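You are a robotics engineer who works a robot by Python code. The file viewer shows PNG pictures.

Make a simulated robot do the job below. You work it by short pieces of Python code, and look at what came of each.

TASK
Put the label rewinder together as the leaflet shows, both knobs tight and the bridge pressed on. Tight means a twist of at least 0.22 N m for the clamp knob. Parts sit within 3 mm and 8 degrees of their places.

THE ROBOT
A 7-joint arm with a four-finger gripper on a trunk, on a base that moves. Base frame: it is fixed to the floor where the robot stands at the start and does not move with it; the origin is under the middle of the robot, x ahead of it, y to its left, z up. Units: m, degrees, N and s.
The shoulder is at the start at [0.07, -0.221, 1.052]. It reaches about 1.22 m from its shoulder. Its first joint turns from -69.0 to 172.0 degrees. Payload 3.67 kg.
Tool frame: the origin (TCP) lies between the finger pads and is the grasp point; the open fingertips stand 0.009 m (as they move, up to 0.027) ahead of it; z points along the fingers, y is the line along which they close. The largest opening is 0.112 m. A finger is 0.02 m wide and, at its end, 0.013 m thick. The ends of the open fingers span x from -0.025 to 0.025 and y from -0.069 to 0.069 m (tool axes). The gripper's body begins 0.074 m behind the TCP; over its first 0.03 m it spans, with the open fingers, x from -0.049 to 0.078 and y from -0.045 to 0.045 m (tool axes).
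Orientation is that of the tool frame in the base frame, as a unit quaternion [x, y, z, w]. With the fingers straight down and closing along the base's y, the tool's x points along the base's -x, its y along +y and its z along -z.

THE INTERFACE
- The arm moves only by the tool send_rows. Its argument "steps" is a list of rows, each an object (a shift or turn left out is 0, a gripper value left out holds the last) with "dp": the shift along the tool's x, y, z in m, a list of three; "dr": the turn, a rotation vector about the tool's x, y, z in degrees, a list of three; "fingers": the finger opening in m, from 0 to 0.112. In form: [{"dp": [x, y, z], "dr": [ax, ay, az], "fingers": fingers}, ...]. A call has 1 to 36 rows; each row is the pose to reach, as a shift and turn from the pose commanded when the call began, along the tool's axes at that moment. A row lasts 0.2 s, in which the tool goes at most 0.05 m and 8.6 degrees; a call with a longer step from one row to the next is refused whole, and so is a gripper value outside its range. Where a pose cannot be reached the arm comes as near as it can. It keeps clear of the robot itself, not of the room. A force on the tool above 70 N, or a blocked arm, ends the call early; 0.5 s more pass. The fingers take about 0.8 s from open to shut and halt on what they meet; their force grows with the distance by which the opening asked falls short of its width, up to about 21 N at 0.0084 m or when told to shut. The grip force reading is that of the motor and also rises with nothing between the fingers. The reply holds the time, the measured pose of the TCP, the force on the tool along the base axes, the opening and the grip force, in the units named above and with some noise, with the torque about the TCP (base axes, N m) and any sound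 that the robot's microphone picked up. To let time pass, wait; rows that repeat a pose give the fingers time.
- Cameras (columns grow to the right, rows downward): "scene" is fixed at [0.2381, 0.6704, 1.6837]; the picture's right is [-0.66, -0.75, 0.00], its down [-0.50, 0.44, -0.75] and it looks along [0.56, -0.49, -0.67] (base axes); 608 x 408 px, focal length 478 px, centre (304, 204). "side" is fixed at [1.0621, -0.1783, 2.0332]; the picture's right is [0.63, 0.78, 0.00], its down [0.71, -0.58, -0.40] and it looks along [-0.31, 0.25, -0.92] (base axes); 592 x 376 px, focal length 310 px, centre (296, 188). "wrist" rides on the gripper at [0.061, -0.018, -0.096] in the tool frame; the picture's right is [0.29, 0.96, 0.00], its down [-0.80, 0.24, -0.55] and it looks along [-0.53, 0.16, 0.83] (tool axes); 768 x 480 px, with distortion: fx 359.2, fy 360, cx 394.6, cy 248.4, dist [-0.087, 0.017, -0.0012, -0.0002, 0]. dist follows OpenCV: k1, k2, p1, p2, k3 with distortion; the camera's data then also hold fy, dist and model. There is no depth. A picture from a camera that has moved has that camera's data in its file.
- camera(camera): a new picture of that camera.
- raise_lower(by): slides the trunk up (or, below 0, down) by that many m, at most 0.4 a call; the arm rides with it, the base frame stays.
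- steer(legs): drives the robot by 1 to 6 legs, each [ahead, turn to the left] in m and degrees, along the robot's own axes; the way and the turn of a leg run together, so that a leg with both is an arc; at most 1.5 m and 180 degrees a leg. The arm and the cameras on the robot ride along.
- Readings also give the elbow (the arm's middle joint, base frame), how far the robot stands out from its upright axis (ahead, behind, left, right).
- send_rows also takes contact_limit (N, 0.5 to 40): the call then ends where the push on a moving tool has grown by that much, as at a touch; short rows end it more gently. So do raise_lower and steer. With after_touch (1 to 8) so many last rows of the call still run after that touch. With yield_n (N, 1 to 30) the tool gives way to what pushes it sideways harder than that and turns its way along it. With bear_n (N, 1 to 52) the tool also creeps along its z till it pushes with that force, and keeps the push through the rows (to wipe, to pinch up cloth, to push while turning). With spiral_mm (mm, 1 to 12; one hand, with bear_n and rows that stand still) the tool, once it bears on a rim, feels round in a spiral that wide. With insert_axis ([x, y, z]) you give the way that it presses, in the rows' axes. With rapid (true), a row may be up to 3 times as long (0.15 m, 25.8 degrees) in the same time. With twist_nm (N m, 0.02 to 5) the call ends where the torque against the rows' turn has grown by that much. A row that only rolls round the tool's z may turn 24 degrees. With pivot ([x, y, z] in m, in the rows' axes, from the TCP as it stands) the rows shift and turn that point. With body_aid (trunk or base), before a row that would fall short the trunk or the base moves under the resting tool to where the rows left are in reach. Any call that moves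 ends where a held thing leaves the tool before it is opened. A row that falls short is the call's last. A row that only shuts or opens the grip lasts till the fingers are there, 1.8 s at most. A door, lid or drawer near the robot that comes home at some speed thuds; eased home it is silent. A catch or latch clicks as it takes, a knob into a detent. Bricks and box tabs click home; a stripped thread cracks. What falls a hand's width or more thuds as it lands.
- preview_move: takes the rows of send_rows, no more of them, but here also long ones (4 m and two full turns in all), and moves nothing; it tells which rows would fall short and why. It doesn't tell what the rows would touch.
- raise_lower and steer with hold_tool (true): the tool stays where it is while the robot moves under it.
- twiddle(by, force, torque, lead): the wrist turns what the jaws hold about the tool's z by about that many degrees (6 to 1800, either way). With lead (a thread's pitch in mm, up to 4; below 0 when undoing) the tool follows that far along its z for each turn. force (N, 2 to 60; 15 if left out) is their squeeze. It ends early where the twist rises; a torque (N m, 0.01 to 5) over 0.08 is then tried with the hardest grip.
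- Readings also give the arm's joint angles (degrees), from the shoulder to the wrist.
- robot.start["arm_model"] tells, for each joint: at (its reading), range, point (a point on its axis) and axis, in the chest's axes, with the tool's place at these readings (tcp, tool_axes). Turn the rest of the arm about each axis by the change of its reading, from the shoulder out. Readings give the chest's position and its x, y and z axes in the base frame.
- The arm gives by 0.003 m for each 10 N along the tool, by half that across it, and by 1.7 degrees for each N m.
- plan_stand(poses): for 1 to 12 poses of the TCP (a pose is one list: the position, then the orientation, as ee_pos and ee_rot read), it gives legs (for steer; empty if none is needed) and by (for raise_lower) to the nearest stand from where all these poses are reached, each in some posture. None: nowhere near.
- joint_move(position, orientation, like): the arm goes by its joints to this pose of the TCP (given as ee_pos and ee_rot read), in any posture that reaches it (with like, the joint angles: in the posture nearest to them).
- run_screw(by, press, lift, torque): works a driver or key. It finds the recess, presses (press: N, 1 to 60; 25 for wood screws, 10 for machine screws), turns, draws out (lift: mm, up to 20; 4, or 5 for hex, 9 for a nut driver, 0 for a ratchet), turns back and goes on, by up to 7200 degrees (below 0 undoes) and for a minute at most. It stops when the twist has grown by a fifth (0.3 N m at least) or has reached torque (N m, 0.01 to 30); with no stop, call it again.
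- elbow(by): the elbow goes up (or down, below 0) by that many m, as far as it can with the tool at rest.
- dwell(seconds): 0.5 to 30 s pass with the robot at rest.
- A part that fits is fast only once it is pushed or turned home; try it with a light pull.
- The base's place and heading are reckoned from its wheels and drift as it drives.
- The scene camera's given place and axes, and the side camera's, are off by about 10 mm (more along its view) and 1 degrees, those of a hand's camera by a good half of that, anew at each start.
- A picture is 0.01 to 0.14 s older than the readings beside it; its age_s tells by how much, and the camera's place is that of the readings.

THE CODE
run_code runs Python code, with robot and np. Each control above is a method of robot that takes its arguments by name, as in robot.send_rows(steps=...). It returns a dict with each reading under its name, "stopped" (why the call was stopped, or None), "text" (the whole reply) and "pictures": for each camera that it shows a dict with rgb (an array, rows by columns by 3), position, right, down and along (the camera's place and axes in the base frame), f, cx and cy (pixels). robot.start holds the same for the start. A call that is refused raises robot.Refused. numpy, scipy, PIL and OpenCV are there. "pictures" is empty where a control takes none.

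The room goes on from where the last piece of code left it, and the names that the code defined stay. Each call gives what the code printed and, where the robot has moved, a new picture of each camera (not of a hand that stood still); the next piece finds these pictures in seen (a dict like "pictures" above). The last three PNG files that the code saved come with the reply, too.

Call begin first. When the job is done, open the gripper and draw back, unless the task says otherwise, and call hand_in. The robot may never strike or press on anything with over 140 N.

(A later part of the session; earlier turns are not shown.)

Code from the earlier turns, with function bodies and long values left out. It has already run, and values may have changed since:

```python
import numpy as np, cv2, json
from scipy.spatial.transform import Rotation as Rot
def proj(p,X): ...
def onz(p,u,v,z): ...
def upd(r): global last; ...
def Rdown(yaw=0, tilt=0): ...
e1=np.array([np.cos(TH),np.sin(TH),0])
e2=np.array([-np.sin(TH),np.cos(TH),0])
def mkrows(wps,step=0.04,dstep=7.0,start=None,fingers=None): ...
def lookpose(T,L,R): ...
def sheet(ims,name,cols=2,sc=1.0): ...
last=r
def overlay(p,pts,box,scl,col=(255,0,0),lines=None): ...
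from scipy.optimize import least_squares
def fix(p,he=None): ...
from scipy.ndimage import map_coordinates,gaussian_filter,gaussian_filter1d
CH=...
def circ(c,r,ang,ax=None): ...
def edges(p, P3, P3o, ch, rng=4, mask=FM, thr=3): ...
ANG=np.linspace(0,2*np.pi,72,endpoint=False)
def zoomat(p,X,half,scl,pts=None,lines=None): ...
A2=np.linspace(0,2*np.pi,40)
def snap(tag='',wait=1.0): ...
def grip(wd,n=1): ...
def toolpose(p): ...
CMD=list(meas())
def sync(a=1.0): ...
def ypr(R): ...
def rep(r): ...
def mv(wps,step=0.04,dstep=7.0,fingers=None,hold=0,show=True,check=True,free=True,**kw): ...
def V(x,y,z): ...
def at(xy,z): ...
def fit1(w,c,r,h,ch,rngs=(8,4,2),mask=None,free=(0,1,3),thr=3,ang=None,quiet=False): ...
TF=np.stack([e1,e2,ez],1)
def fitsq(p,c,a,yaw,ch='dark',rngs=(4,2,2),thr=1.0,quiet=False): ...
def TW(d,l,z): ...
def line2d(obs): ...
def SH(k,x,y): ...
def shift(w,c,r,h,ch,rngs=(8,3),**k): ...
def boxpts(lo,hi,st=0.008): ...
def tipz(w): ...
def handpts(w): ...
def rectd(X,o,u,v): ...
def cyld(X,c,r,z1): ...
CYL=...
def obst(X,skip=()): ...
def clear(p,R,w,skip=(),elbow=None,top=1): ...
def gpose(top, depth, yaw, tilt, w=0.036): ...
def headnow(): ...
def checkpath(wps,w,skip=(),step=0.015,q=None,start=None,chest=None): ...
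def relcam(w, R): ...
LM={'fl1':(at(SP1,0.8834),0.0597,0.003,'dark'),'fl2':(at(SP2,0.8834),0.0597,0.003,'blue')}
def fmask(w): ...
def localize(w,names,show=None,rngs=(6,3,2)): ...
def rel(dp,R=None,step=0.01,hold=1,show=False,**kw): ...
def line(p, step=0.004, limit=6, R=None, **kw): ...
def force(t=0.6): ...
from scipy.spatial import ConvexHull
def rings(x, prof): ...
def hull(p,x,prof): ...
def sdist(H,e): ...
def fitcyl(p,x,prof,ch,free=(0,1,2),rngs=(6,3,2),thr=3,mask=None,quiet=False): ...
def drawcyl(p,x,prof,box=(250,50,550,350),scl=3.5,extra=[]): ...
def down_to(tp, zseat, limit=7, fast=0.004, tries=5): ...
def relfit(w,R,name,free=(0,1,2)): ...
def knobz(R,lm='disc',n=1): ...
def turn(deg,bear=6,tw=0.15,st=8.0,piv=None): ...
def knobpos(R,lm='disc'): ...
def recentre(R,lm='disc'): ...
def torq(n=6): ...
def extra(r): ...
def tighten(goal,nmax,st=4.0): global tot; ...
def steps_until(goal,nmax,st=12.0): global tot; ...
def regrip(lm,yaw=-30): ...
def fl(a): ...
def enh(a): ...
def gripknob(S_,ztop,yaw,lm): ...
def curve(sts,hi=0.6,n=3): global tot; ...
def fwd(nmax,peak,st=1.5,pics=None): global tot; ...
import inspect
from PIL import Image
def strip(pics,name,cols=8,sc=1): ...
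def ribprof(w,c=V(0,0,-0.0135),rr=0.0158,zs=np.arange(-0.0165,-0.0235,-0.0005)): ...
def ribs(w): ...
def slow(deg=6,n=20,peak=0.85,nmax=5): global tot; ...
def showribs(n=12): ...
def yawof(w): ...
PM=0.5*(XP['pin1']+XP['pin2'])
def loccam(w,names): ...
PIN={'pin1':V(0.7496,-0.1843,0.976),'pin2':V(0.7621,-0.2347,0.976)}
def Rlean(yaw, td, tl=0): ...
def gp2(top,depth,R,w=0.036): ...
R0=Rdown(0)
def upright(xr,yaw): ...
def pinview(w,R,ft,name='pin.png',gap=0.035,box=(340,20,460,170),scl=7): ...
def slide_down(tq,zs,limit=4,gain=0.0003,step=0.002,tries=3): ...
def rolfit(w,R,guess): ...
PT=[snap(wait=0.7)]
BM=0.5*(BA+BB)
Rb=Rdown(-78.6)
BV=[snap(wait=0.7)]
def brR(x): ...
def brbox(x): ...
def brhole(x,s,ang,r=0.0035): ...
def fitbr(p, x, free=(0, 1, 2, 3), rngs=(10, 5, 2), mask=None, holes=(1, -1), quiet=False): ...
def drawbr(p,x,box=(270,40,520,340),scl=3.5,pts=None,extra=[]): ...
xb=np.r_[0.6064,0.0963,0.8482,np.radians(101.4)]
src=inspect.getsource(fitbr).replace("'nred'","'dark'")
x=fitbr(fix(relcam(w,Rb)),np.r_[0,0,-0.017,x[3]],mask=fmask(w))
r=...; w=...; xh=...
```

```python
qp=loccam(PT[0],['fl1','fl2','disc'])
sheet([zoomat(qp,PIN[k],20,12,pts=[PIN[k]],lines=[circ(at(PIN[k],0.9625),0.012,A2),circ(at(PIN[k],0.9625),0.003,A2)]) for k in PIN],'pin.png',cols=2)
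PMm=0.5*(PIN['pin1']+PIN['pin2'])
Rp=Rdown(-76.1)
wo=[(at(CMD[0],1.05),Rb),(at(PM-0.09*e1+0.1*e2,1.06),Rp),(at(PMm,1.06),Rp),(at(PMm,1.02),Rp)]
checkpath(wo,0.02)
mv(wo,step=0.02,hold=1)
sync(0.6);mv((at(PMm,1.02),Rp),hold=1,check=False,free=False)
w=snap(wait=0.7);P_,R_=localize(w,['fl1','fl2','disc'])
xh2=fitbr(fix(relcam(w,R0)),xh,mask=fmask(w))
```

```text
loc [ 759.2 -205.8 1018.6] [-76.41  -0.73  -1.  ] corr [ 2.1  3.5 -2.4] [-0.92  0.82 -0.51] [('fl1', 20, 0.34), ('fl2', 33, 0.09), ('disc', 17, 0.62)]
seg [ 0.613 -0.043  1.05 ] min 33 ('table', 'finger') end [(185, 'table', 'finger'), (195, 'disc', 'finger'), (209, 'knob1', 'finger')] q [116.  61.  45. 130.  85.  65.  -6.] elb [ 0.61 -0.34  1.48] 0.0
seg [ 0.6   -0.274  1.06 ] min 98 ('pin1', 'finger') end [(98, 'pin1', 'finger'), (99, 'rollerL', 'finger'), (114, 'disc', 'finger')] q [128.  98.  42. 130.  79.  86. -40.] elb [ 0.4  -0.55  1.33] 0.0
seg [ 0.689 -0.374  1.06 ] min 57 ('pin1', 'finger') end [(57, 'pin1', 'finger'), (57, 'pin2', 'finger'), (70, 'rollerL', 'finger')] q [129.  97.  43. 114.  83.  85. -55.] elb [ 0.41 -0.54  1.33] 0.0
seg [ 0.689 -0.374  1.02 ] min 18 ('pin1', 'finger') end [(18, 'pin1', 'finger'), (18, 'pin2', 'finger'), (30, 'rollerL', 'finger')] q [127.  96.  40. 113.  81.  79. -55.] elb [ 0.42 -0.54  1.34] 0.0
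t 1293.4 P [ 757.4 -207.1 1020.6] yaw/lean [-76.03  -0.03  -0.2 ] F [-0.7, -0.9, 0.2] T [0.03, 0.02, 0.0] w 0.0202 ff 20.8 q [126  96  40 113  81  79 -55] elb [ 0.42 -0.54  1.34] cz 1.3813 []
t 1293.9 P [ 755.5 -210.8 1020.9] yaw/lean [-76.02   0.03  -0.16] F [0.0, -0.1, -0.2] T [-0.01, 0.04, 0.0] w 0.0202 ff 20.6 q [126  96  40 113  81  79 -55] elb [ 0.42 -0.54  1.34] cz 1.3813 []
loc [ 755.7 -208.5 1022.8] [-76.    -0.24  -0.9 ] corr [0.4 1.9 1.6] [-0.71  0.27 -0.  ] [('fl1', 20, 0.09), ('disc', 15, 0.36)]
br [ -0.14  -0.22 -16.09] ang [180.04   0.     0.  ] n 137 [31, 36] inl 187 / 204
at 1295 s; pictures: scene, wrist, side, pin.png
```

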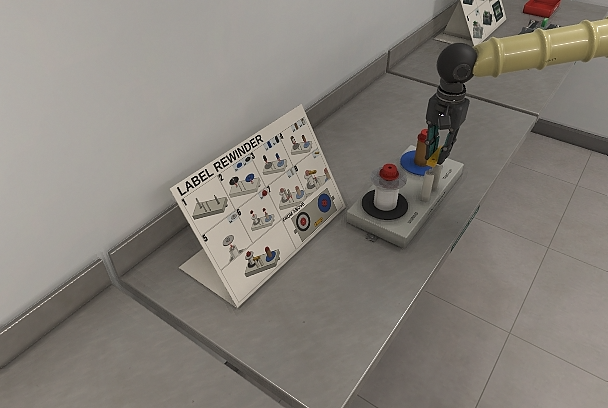

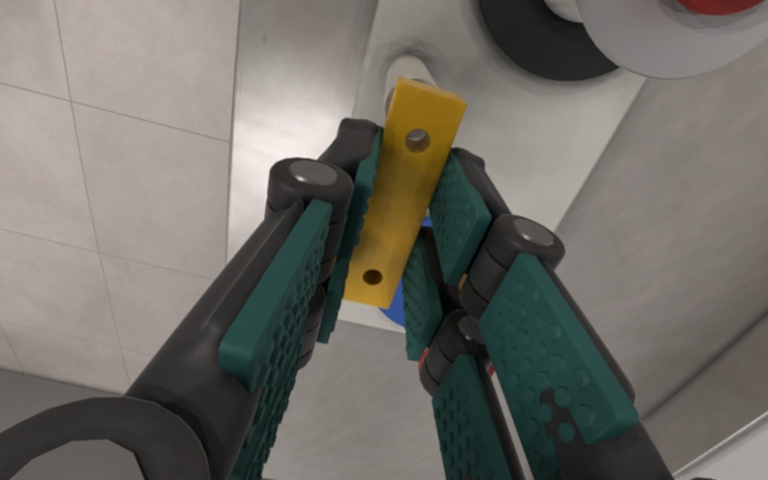

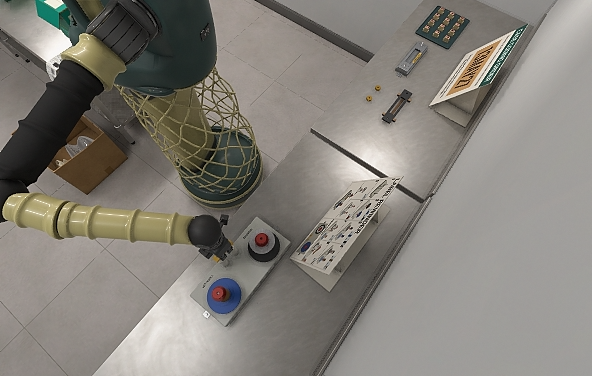

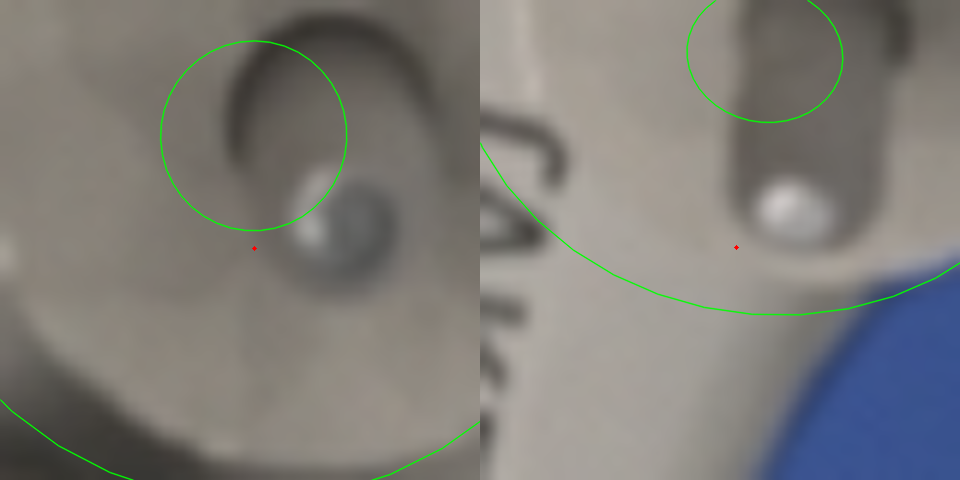

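```python
uv={'pin1':proj(qp,PIN['pin1'])[0]+(np.array([338,230])-[254,248])/12,'pin2':proj(qp,PIN['pin2'])[0]+(np.array([803,215])-[736,247])/12}
wr=PT[0];Rr=toolpose(wr)[1];print(ypr(Rr))
Rr=Rdown(-76.0)
qr=relcam(wr,Rr);qf=fix(qr)
for z in(-0.046,-0.044,-0.042):
    A=[onz(qf,*uv[k],z) for k in uv];print(z,np.round(np.array(A)*1000,1).tolist(),np.linalg.norm(A[0]-A[1]),np.degrees(np.arctan2(*(A[0]-A[1])[1::-1])))
print(np.round(toolpose(wr)[0]*1000,1))
pr=V(0.7564,-0.2090,1.0205)
for n in('fl1','fl2','disc'):
    c,r_,h,ch=LM[n];fit1(qr,c-pr,r_,h,ch,free=(0,1),mask=fmask(wr),thr=5);print('   nominal',np.round((c-pr)*1000,1))
a=wr['rgb'].astype(float);b=w['rgb'].astype(float)
Image.fromarray(np.dstack([a[...,1],b[...,1],b[...,1]]).clip(0,255).astype(np.uint8)[:420,180:768]).resize((1176,840),Image.LANCZOS).save('pin.png')
```

```text
[-75.9    0.09  -0.08]
-0.046 [[-6.8, 23.2, -46.0], [5.8, -27.4, -46.0]] 0.05212711130736031 103.97899318728811
-0.044 [[-7.1, 23.6, -44.0], [5.3, -26.3, -44.0]] 0.051344906326646844 103.9789931872881
-0.042 [[-7.4, 24.0, -42.0], [4.8, -25.1, -42.0]] 0.0505627013459334 103.9789931872881
[ 757.1 -209.3 1021. ]
fit [  43.52  122.85 -137.1    59.7 ] n 20 inl 20
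   nominal [  43.8  123.1 -137.1]
fit [  96.4   -90.82 -137.1    59.7 ] n 33 inl 31
   nominal [  96.4  -90.  -137.1]
fit [ 43.   121.53 -53.3   44.6 ] n 13 inl 9
   nominal [ 43.8 123.1 -53.3]
at 1295 s; pictures: pin.png
```

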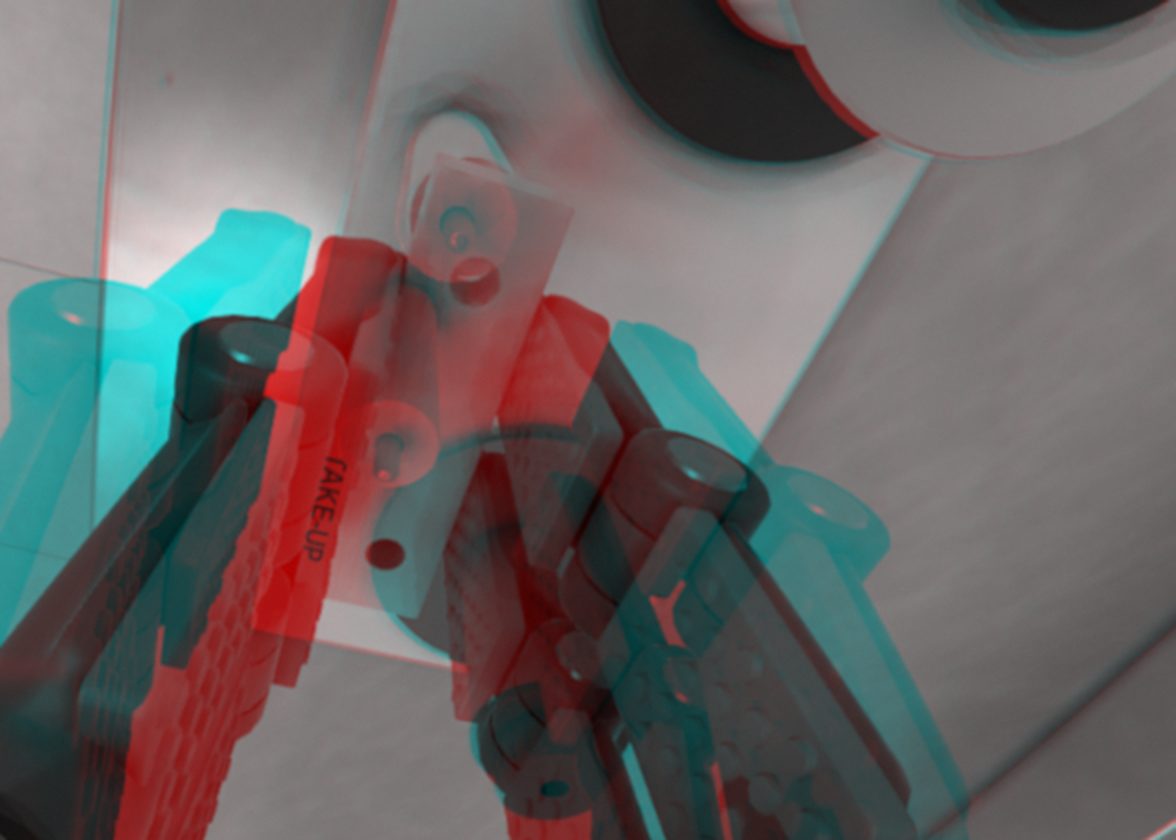

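```python
def poly(pts):
    m=np.zeros((480,768),np.uint8);cv2.fillPoly(m,[np.array(pts,np.int32)],1);return m>0
REG=[([(5,5),(215,5),(215,128),(150,135),(150,280),(5,280)],0.0),
     ([(224,3),(246,3),(240,128),(222,128)],0.836),
     ([(364,3),(384,3),(362,100),(345,100)],0.876),
     ([(465,3),(486,3),(505,45),(545,72),(600,68),(603,84),(545,92),(490,60)],0.8834),
     ([(568,3),(586,3),(615,52),(665,70),(720,58),(760,20),(765,40),(725,76),(665,88),(605,70)],0.9672),
     ([(632,92),(646,92),(572,215),(558,208)],0.876),
     ([(340,313),(385,322),(385,334),(340,326)],0.876),
     ([(386,52),(412,50),(428,66),(420,74),(390,74)],0.882),
     ([(670,3),(760,3),(720,24),(690,22)],0.979),
     ([(690,385),(765,305),(765,335),(695,410)],0.836)]
pref=V(0,0,1.0217)
def gray(w):return gaussian_filter(w['rgb'].astype(float).mean(2),0.8)
def edgepos(img,u,n,rng):
    s_=np.arange(-rng-1,rng+1.01,0.25);g=u[:,None]+s_[None,:,None]*n[:,None];pr=map_coordinates(img,[g[...,1],g[...,0]],order=1,mode='nearest')
    d=gaussian_filter1d(pr,2,axis=1,order=1)*4;k=4+np.argmax(d[:,4:-4],1);i=np.arange(len(u));a,b,c=d[i,k-1],d[i,k],d[i,k+1]
    return u+(s_[k]+0.25*np.clip(0.5*(a-c)/(a-2*b+c-1e-9),-1,1))[:,None]*n,b,(k>4)&(k<len(s_)-5)
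G=gray(wr);gy,gx=np.gradient(G);gm=np.hypot(gx,gy);EP=[]
for j,(pl,z) in enumerate(REG):
    vv,uu=np.nonzero(poly(pl)&(gm>2.5));u=np.c_[uu,vv].astype(float);n=np.c_[gx[vv,uu],gy[vv,uu]]/gm[vv,uu][:,None]
    e,b,ok=edgepos(G,u,n,1.5);ok&=np.linalg.norm(e-u,axis=1)<0.5;idx=np.nonzero(ok)[0];idx=idx[::max(1,len(idx)//50)]
    for i in idx:EP.append(np.r_[onz(qf,*e[i],z-pref[2]),n[i],b[i],j])
EP=np.array(EP);print(np.bincount(EP[:,6].astype(int)))
PINREL=np.array([onz(qf,*uv[k],-0.0457) for k in uv])
def register(w,dz=0.0,show=None):
    img=gray(w);mask=fmask(w)*(~cv2.dilate((CH['yellow'](w['rgb'].astype(float))>35).astype(np.uint8),np.ones((9,9),np.uint8)).astype(bool))
    z=np.r_[0,0,dz,0,0,0.]
    def cam(z):
        q=relcam(w,Rot.from_rotvec(z[3:])*Rr);q['position']=q['position']+z[:3];return fix(q)
    for rng in(7,4,2):
        u=proj(cam(z),EP[:,:3]);e,b,ok=edgepos(img,u,EP[:,3:5],rng)
        ok&=(b>0.5*EP[:,5])&(b<2*EP[:,5])&(e[:,0]>2)&(e[:,0]<765)&(e[:,1]>2)&(e[:,1]<477);ok&=mask[np.clip(e[:,1],0,479).astype(int),np.clip(e[:,0],0,767).astype(int)]>0
        f=least_squares(lambda z:np.r_[((proj(cam(z),EP[ok,:3])-e[ok])*EP[ok,3:5]).sum(1),z[3:]/0.005],z,loss='cauchy',f_scale=0.3,x_scale=0.001);z=f.x
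    R_=Rot.from_rotvec(z[3:])*Rr
    print('reg',np.round(z[:3]*1000,2),'rot',np.round(np.degrees(z[3:]),2),'n',np.bincount(EP[ok,6].astype(int),minlength=len(REG)),'med',round(np.median(abs(f.fun)),2))
    Q=R_*R0.inv();H=np.array([z[:3]+Q.apply(xh[:3]+brR(xh).apply([s*0.026,0,-0.012])) for s in(1,-1)])
    d=PINREL-H;print('pin - hole (mm)',np.round(d*1000,2).tolist())
    return z,R_,d
z_,R_,d=register(w)
```

```text
[52 56 63 59 52 74 55 81 54 89]
reg [-1.45 -1.62  0.5 ] rot [-0.13  0.12 -0.13] n [52 51 58 55 43 74 55 79  0 77] med 0.1
pin - hole (mm) [[1.13, -0.49, -18.1], [1.27, -0.46, -18.18]]
at 1295 s; pictures: none, as the robot has not moved
```

```python
Rq=Rot.from_euler('z',0.1,degrees=True)*CMD[1]
r=line(CMD[0]+V(*d.mean(0)[:2],d.mean(0)[2]+0.0035),0.002,2.5,R=Rq);assert not r['stopped']
w=snap(wait=0.7);z_,R_,d=register(w,dz=-0.014)
Image.fromarray(overlay(fix(relcam(w,R0)),None,(340,70,480,320),4)).save('br.png')
```

```text
t 1296.6 P [ 755.3 -211.9 1007. ] yaw/lean [-76.09  -0.04  -0.16] F [0.2, -0.4, 0.6] T [0.02, -0.02, 0.0] w 0.0202 ff 19.9 q [125  96  39 112  81  77 -55] elb [ 0.42 -0.54  1.34] cz 1.3805 []
reg [ -1.68  -1.85 -14.03] rot [-0.11  0.13 -0.11] n [52 52 57 51 33 74 54 79  0 55] med 0.1
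pin - hole (mm) [[1.38, -0.27, -3.57], [1.5, -0.24, -3.64]]
at 1297 s; pictures: scene, wrist, side, br.png
```

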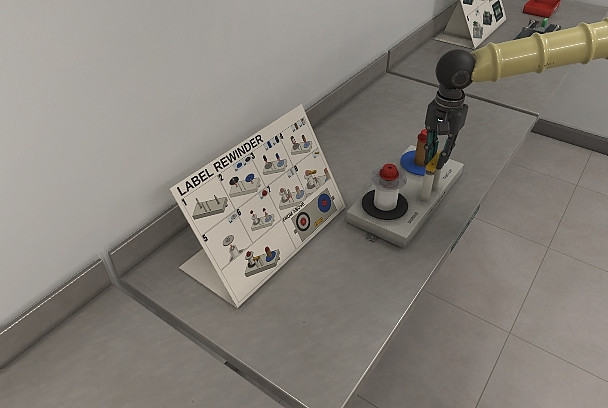

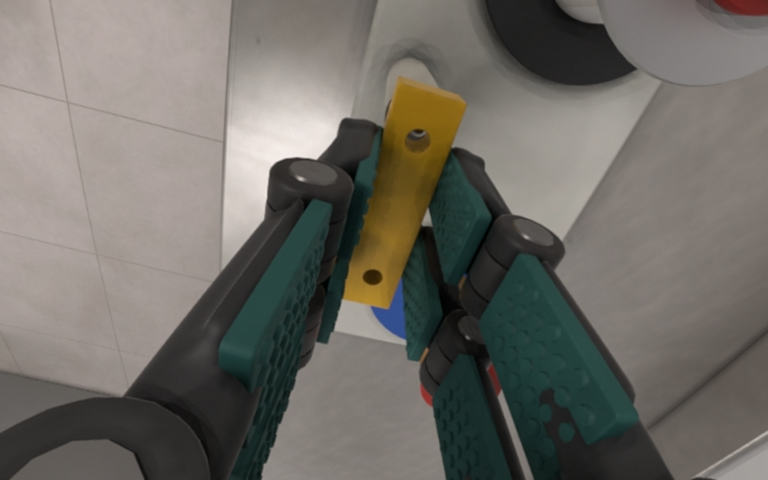

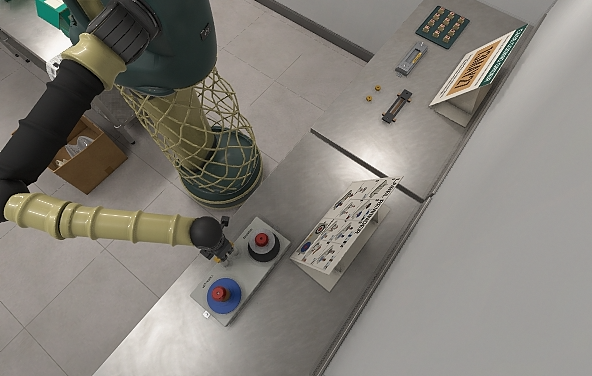

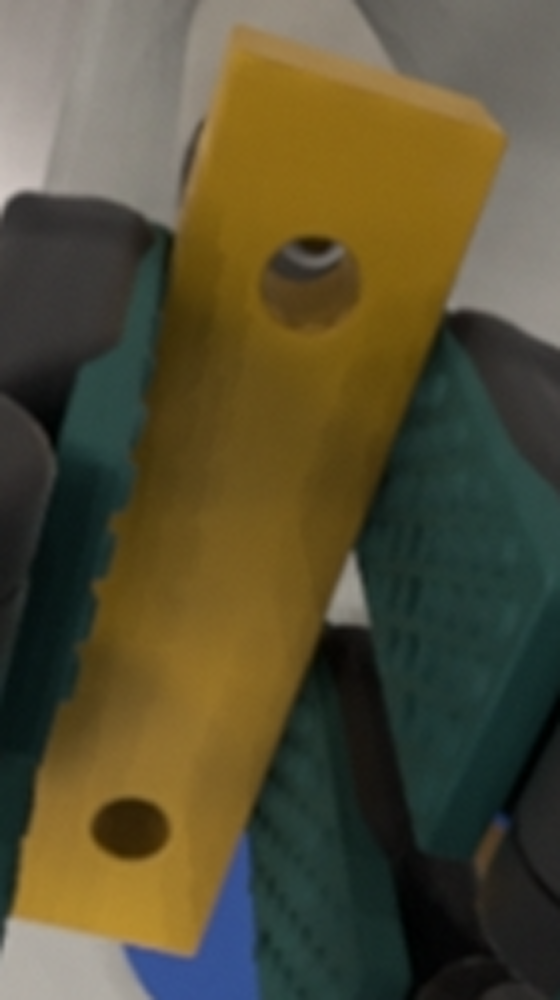

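```python
for i in range(4):
    e_=d.mean(0)
    if np.linalg.norm(e_[:2])<0.0003:break
    rel([e_[0],e_[1],0]);w=snap(wait=0.7);z_,R_,d=register(w,dz=-0.014)
Image.fromarray(overlay(fix(relcam(w,R0)),None,(380,100,460,180),8)).save('br.png')
print(CMD[0])
```

```text
reg [  0.24  -2.4  -13.74] rot [-0.12  0.12 -0.12] n [52 54 57 53 35 74 52 79  0 55] med 0.11
pin - hole (mm) [[-0.55, 0.3, -3.86], [-0.42, 0.32, -3.93]]
reg [  0.25  -2.36 -13.76] rot [-0.12  0.13 -0.12] n [52 54 58 54 34 74 51 79  0 54] med 0.1
pin - hole (mm) [[-0.56, 0.26, -3.83], [-0.43, 0.28, -3.92]]
reg [ -0.68  -1.72 -13.52] rot [-0.12  0.12 -0.12] n [52 53 54 53 33 74 51 79  0 55] med 0.1
pin - hole (mm) [[0.36, -0.39, -4.08], [0.5, -0.37, -4.16]]
reg [ -0.13  -2.34 -14.29] rot [-0.13  0.12 -0.12] n [52 54 51 52 34 74 51 79  0 54] med 0.11
pin - hole (mm) [[-0.18, 0.24, -3.31], [-0.05, 0.26, -3.39]]
[ 0.7579 -0.21    1.0054]
at 1302 s; pictures: scene, wrist, side, br.png
```

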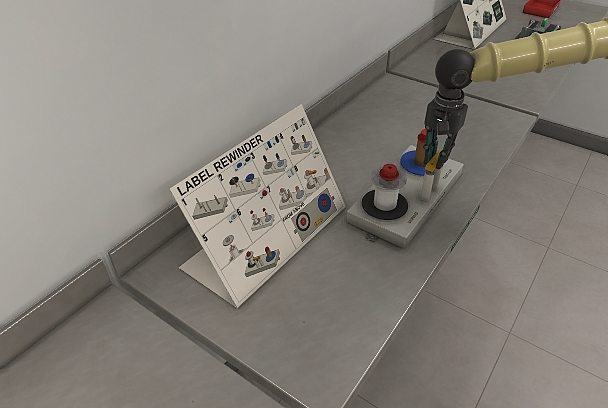

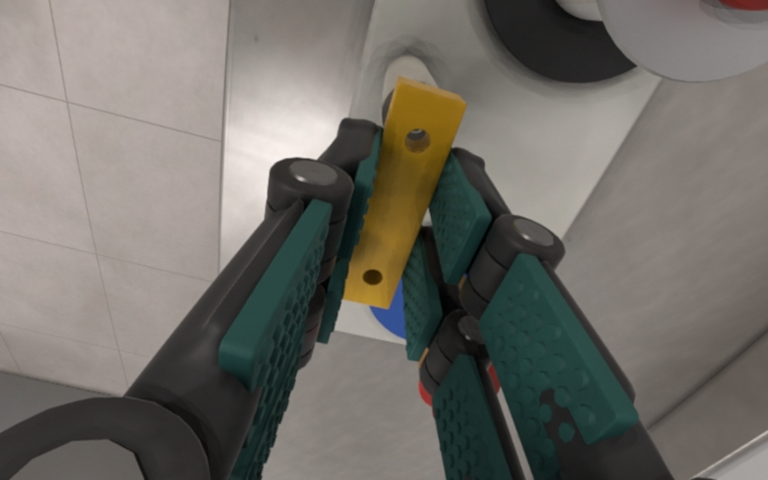

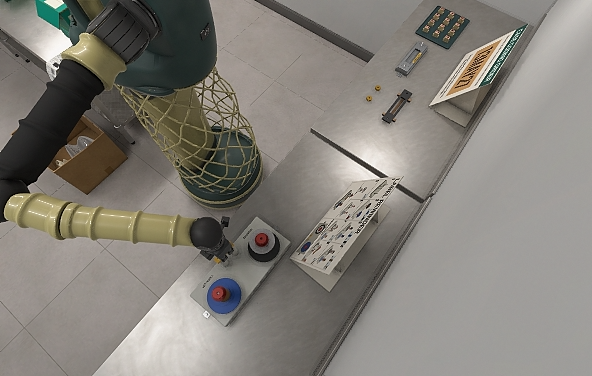

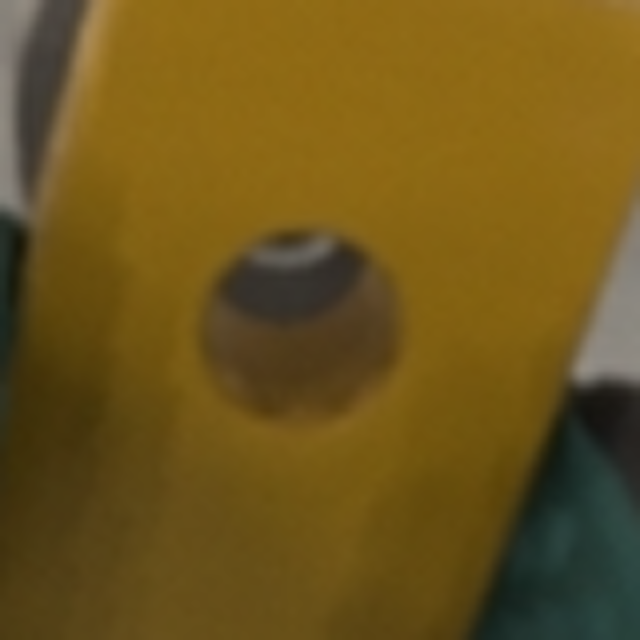

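```python
Tb0,Fb0=torq(4);print(Tb0,Fb0)
tq=CMD[0].copy();zc0=CMD[0][2]-0.00335
r=line(at(tq,zc0-0.0135),0.001,5)
print(force(0.5),CMD[0][2]-zc0)
w=snap(wait=0.5);z_,R_,d=register(w,dz=-0.0176+CMD[0][2]-zc0)
xh2=fitbr(fix(relcam(w,R0)),xh,mask=fmask(w))
Image.fromarray(overlay(fix(relcam(w,R0)),None,(340,70,480,320),4)).save('br.png')
```

```text
[-0.0075  0.015  -0.0075] [-0.075  -0.0375 -0.1925]
t 1308.2 P [ 756.7 -211.5  993.6] yaw/lean [-76.2   -0.02   0.07] F [-2.1, 1.0, 2.0] T [-0.03, 0.03, -0.05] w 0.0202 ff 20.3 q [125  95  38 112  81  75 -55] elb [ 0.43 -0.53  1.35] cz 1.3812 ['heard: snap', "stopped in row 17: the force on the tool changed by as much as was asked; the commanded pose now lies on the row's line, as far along as the tool got"]
mean F [-2.05, 1.51, 1.58] T [0.04, 0.0, -0.02]
[-2.05  1.51  1.58] -0.008820695332064643
reg [ -0.49  -1.6  -27.44] rot [ 0.07  0.1  -0.12] n [51 53 44 50 29 73 49 80  0 39] med 0.11
pin - hole (mm) [[0.16, -0.6, 9.76], [0.3, -0.58, 9.84]]
br [ -0.11  -0.21 -16.22] ang [179.97   0.     0.  ] n 131 [36, 36] inl 185 / 203
at 1309 s; pictures: scene, wrist, side, br.png
```

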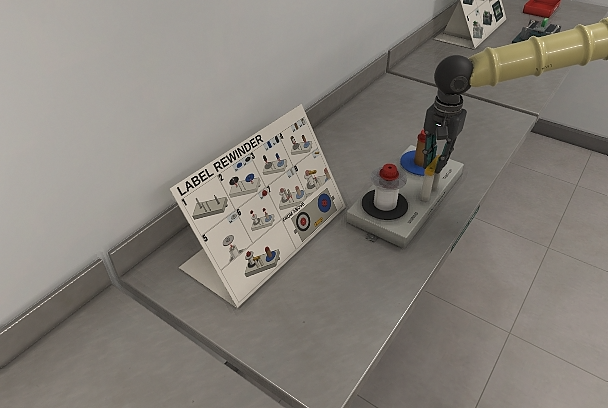

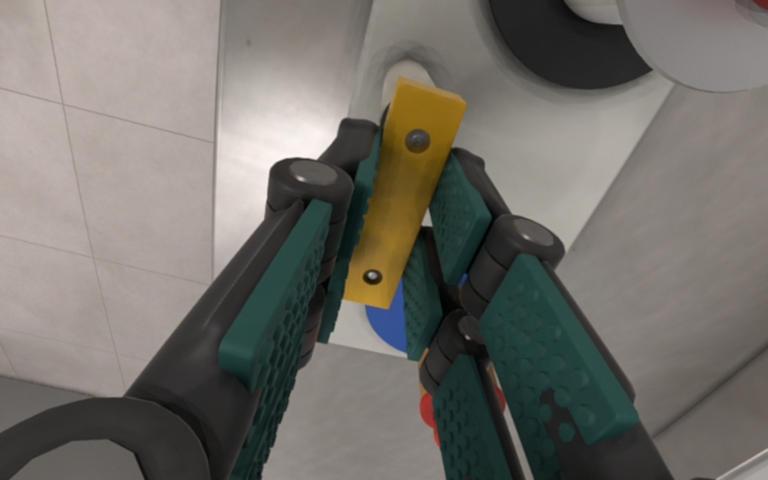

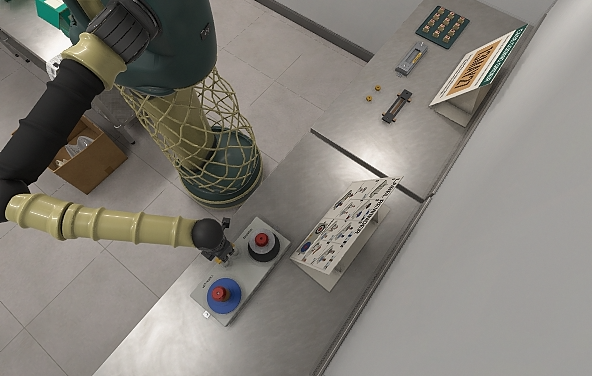

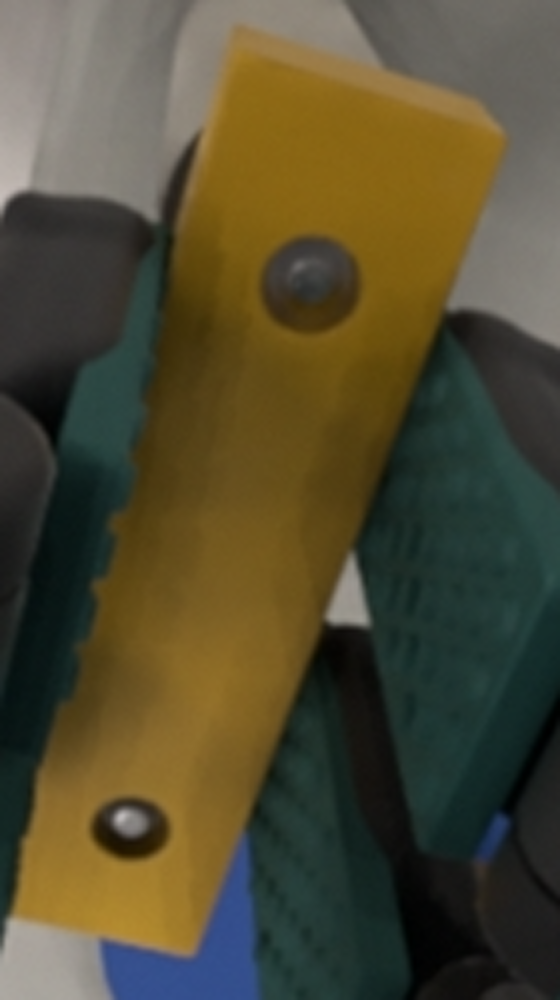

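```python
rel([-0.0003,0.0002,0]);print(force(0.5))
for i in range(4):
    r=rel([0,0,-0.001]);ex=extra(r);w=snap(wait=0.5);print('F',last['mean force'],last['wrist_torque'],ex,extra(last))
    z_,R_,d=register(w,dz=-0.0275);xh2=fitbr(fix(relcam(w,R0)),xh,mask=fmask(w))
    if last['mean force'][2]>13:break
WPR=w
```

```text
mean F [-1.85, 1.84, 1.38] T [0.04, 0.05, -0.01]
[-1.85  1.84  1.38]
F [-3.74, -0.74, 4.24] [-0.03, 0.04, 0.01] [] []
reg [ -0.47  -1.57 -27.44] rot [ 0.01  0.12 -0.12] n [51 55 40 51 28 73 49 81  0 39] med 0.13
pin - hole (mm) [[0.16, -0.61, 9.78], [0.29, -0.58, 9.82]]
br [ -0.11  -0.22 -16.23] ang [179.97   0.     0.  ] n 133 [36, 36] inl 184 / 205
F [-2.11, -3.52, 6.88] [-0.02, 0.04, -0.01] [] []
reg [ -0.5   -1.56 -27.45] rot [-0.04  0.08 -0.12] n [51 52 37 51 32 73 49 80  0 39] med 0.12
pin - hole (mm) [[0.16, -0.59, 9.82], [0.3, -0.57, 9.8]]
br [ -0.12  -0.22 -16.21] ang [179.97   0.     0.  ] n 137 [36, 36] inl 188 / 209
F [-3.83, -2.6, 8.8] [-0.03, 0.08, -0.02] [] []
reg [ -0.49  -1.56 -27.45] rot [-0.    0.07 -0.12] n [51 54 39 52 29 73 48 80  0 40] med 0.12
pin - hole (mm) [[0.15, -0.6, 9.8], [0.28, -0.58, 9.82]]
br [ -0.11  -0.22 -16.22] ang [179.97   0.     0.  ] n 129 [36, 36] inl 177 / 201
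F [-2.28, -4.48, 11.22] [-0.01, 0.04, 0.0] [] []
reg [ -0.5   -1.55 -27.45] rot [-0.04  0.06 -0.12] n [51 54 39 51 29 73 50 81  0 40] med 0.12
pin - hole (mm) [[0.16, -0.59, 9.83], [0.29, -0.57, 9.81]]
br [ -0.12  -0.22 -16.21] ang [179.98   0.     0.  ] n 134 [36, 36] inl 185 / 206
at 1314 s; pictures: scene, wrist, side
```

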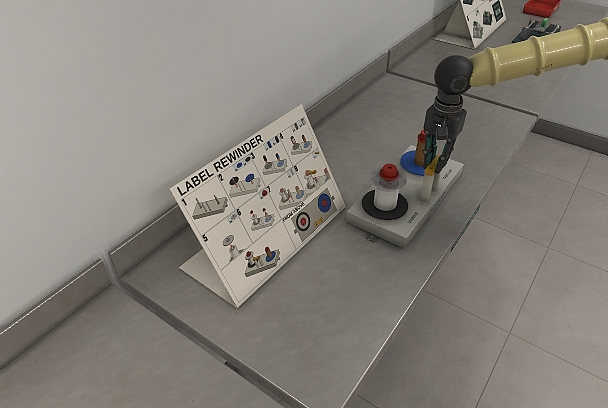

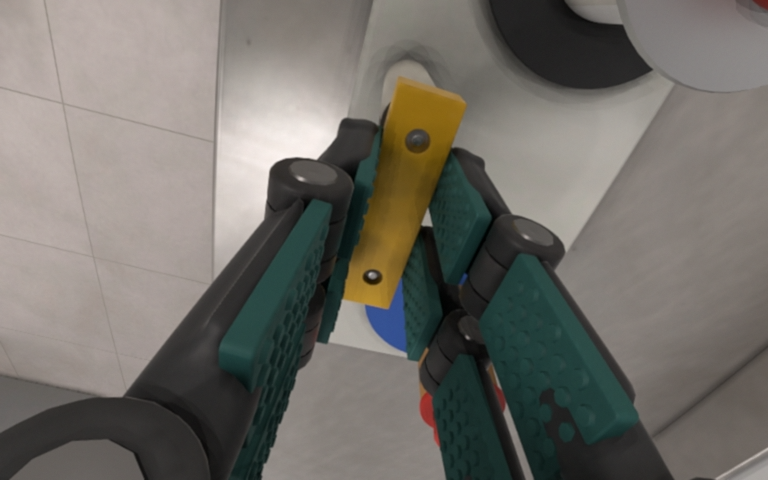

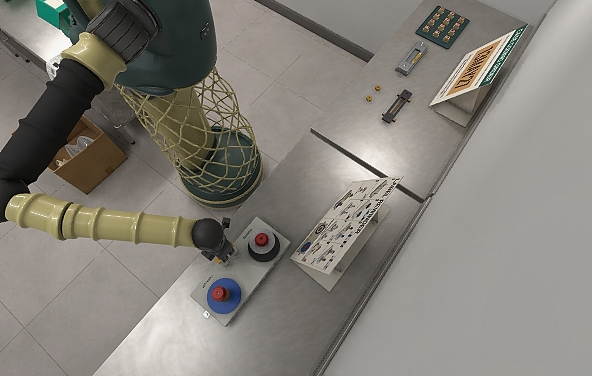

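```python
rel([-0.0003,0,0.004]);print(force(0.5))
for i in range(4):
    r=rel([0,0,0.0007]);ex=extra(r);w=snap(wait=0.5);print('F',last['mean force'],last['wrist_torque'],ex,extra(last))
    z_,R_,d=register(w,dz=-0.0275)
    if last['mean force'][2]<-2.5:break
```

```text
mean F [0.35, -1.02, 1.44] T [-0.02, 0.0, 0.0]
[ 0.35 -1.02  1.44]
F [0.31, 0.48, -1.15] [-0.01, 0.0, -0.03] [] []
reg [ -0.51  -1.6  -27.45] rot [ 0.05  0.06 -0.12] n [51 54 41 52 31 73 47 80  0 40] med 0.13
pin - hole (mm) [[0.16, -0.59, 9.78], [0.3, -0.57, 9.84]]
F [0.21, 1.15, -3.36] [0.03, -0.01, -0.04] [] []
reg [ -0.51  -1.6  -27.45] rot [ 0.06  0.08 -0.12] n [51 54 42 49 28 72 49 81  0 39] med 0.13
pin - hole (mm) [[0.18, -0.6, 9.78], [0.31, -0.57, 9.84]]
at 1317 s; pictures: scene, wrist, side
```

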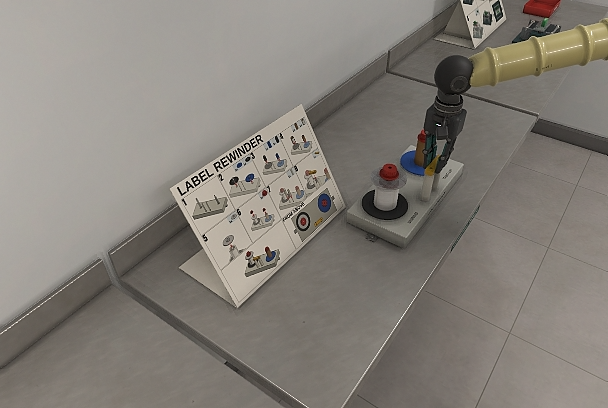

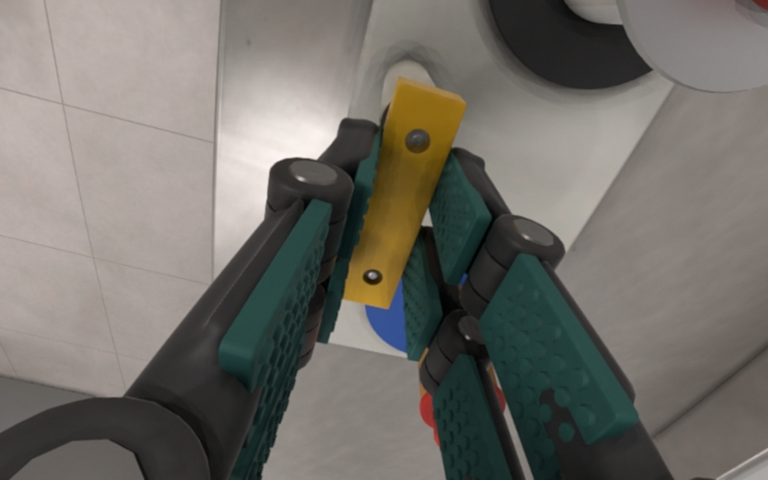

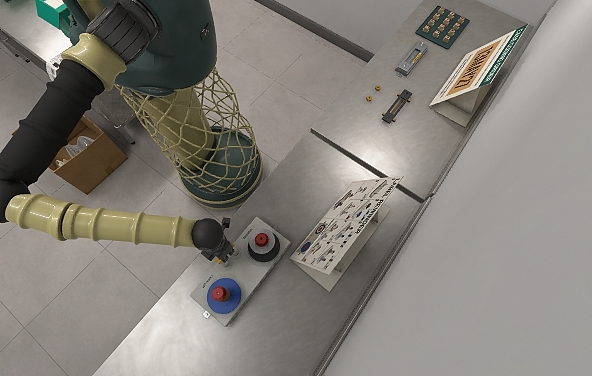

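```python
rel([0,0,-0.001]);print(force(0.5))
r=upd(robot.send_rows(steps=[{'fingers':f} for f in(0.026,0.036,0.036)]));rep(r)
sync(0.7)
r=line(CMD[0]+V(0,0,0.07),0.005,3);assert not r['stopped']
CYL['bridge']=(PMm,0.042,0.98)
FV=[snap(wait=0.5)]
Rv=Rdown(13.9,38)
pv,_=lookpose(at(PMm,0.955),0.21,Rv);print(pv,pv@TF)
wo=[(at(PMm-0.06*e1,1.09),Rdown(-30)),(at(PMm-0.10*e1,1.09),Rdown(13.9,10)),(pv,Rv)]
checkpath(wo,0.11)
print(robot.preview_move(steps=mkrows(wo,0.03,7,start=tuple(CMD)))['text'])
```

```text
mean F [0.6, 0.94, -1.26] T [0.0, 0.02, 0.0]
[ 0.6   0.94 -1.26]
t 1319.4 P [ 756.7 -210.3  994. ] yaw/lean [-76.08  -0.03   0.12] F [0.5, -0.2, -0.9] T [0.01, 0.0, -0.03] w 0.0357 ff 0.1 q [125  95  38 112  81  75 -55] elb [ 0.42 -0.54  1.35] cz 1.3821 ['mean force: [0.07, -0.21, 0.12]']
t 1322.7 P [ 756.7 -211.2 1062.4] yaw/lean [-76.08   0.03   0.06] F [-0.2, 0.8, 0.1] T [-0.05, 0.0, 0.03] w 0.0357 ff 0.0 q [128  98  44 114  83  84 -56] elb [ 0.41 -0.54  1.33] cz 1.3821 []
[ 0.6739 -0.245   0.9861] [ 0.6016 -0.3903  0.9861]
seg [ 0.629 -0.374  1.09 ] min 78 ('bridge', 'finger') end [(100, 'bridge', 'finger'), (103, 'pin1', 'finger'), (112, 'knob1', 'finger')] q [ 128.  106.   51.  122.   81.   93. -101.] elb [ 0.36 -0.56  1.3 ] 0.0
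seg [ 0.589 -0.374  1.09 ] min 101 ('bridge', 'finger') end [(115, 'bridge', 'finger'), (131, 'pin2', 'finger'), (132, 'pin1', 'finger')] q [ 124.  115.   56.  131.   72.   89. -145.] elb [ 0.28 -0.58  1.26] 0.0
seg [ 0.602 -0.39   0.986] min 35 ('bridge', 'finger') end [(35, 'bridge', 'finger'), (60, 'rollerL', 'finger'), (63, 'pin1', 'finger')] q [ 125.  131.   42.  132.   41.   57. -149.] elb [ 0.15 -0.56  1.17] 0.0
every row is in reach
at 1323 s; pictures: scene, wrist, side
```

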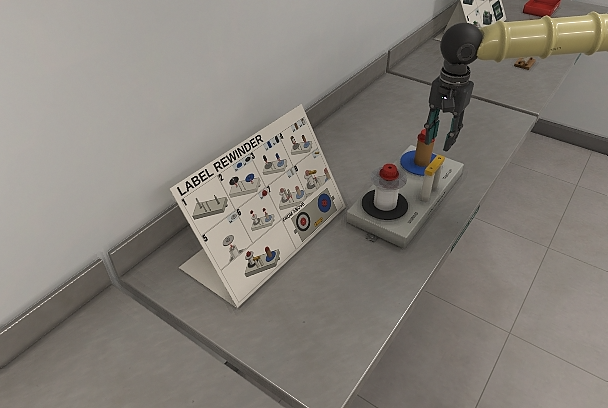

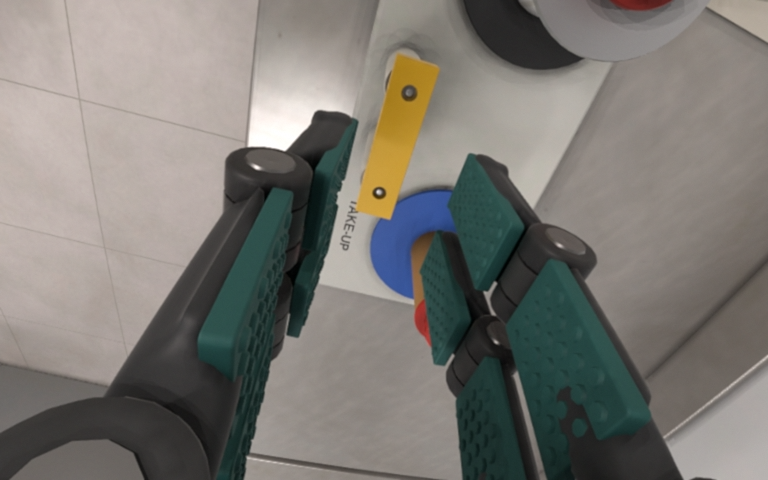

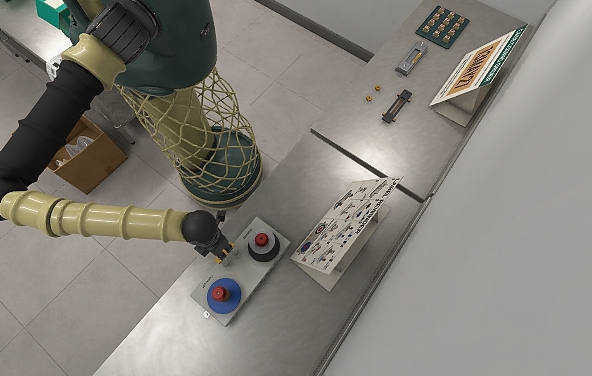

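```python
mv(wo,step=0.02,dstep=6,fingers=0.11,hold=1)
w=snap(wait=0.7);FV.append(w)
xb=fitbr(fix(w),np.r_[PMm[:2],0.978,np.radians(103.9)],mask=fmask(w),holes=(),free=(0,1,2,3,4,5))
Image.fromarray(overlay(fix(w),None,(230,130,590,420),4)).save('fin.png')
```

```text
t 1328.8 P [ 672.4 -245.6  984.7] yaw/lean [13.63 34.19  8.48] F [-0.2, 0.3, -0.4] T [0.01, 0.02, 0.01] w 0.1094 ff 0.0 q [ 123  130   42  132   41   56 -147] elb [ 0.15 -0.57  1.18] cz 1.3801 []
br [ 757.02 -210.59  977.35] ang [105.29   1.22  -2.85] n 153 [] inl 153 / 153
at 1330 s; pictures: scene, wrist, side, fin.png
```

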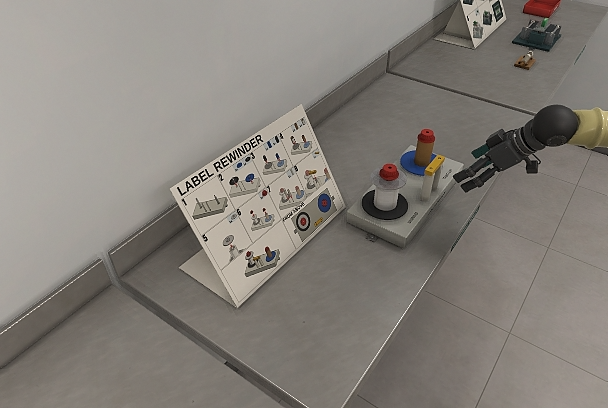

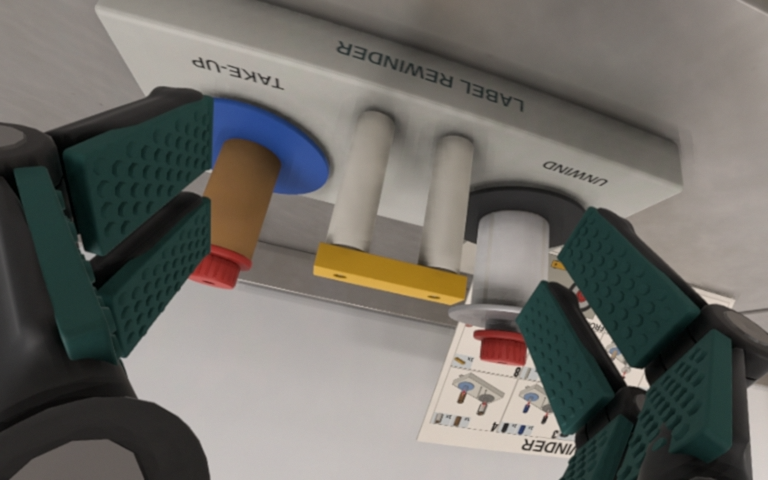

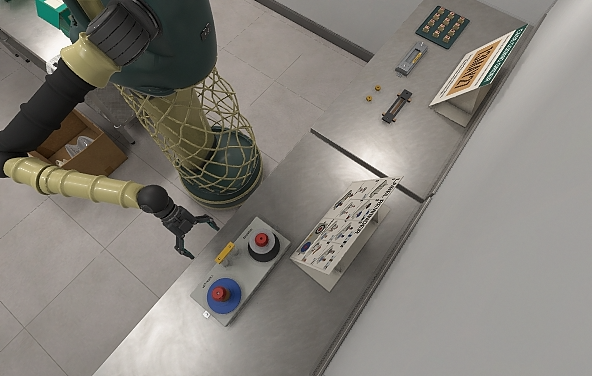

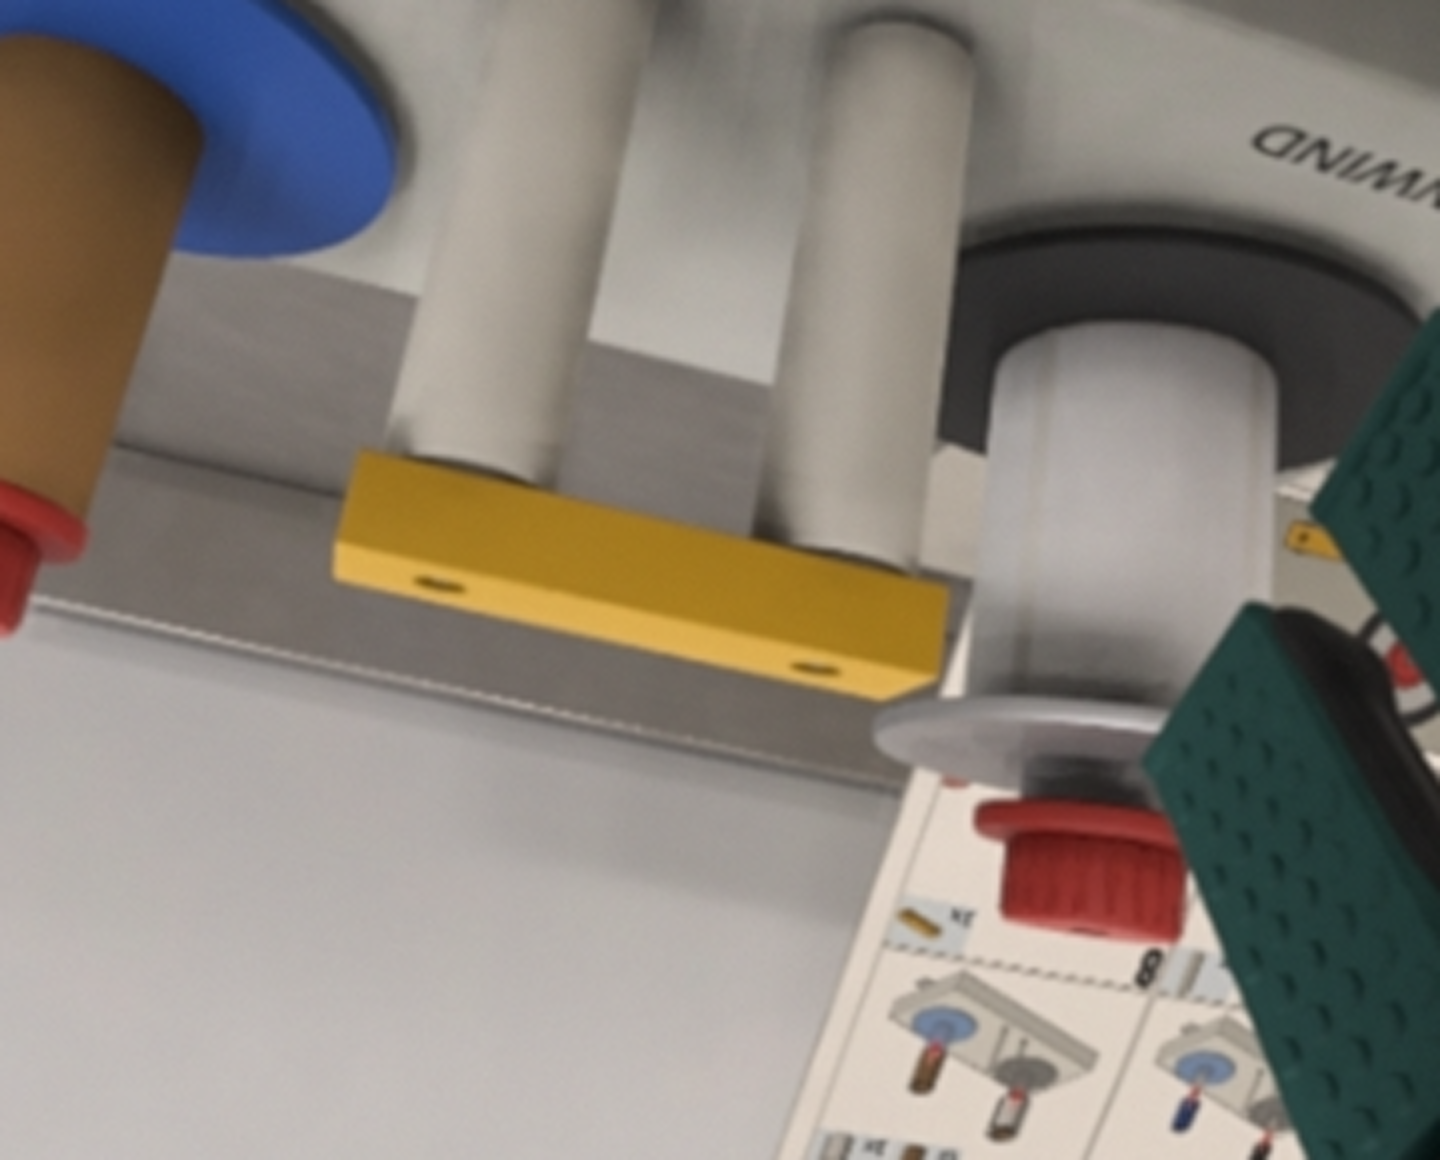

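```python
wo=[(at(PMm-0.14*e1,1.08),Rdown(13.9,15)),(at(PMm-0.14*e1,1.17),Rdown(0,5))]
checkpath(wo,0.11)
mv(wo,step=0.02,dstep=6,hold=2)
r=upd(robot.dwell(seconds=2));print(extra(r))
sc=robot.camera(camera='scene')['pictures']['scene']['rgb'];sd=robot.camera(camera='side')['pictures']['side']['rgb']
s0=robot.start['pictures']['scene']['rgb'];d0=robot.start['pictures']['side']['rgb']
sheet([s0,sc,d0,sd],'fin.png',cols=2,sc=1.5)
```

```text
seg [ 0.549 -0.374  1.08 ] min 47 ('bridge', 'finger') end [(127, 'bridge', 'finger'), (151, 'pin2', 'finger'), (152, 'pin1', 'finger')] q [ 118.  121.   60.  137.   68.   84. -146.] elb [ 0.22 -0.59  1.25] 0.0
seg [ 0.549 -0.374  1.17 ] min 140 ('bridge', 'finger') end [(196, 'bridge', 'finger'), (211, 'pin1', 'finger'), (219, 'rollerL', 'finger')] q [ 121.  114.   69.  134.   83.  101. -130.] elb [ 0.28 -0.58  1.27] 0.0
t 1332.8 P [ 619.9 -240.2 1169.3] yaw/lean [0.34 4.9  0.09] F [0.1, 0.6, 0.2] T [0.01, 0.0, 0.03] w 0.1094 ff 0.1 q [ 120  114   70  134   83  101 -130] elb [ 0.28 -0.58  1.28] cz 1.3803 ['mean force: [-0.28, 0.05, 0.07]']
[]
at 1335 s; pictures: scene, wrist, side, fin.png
```

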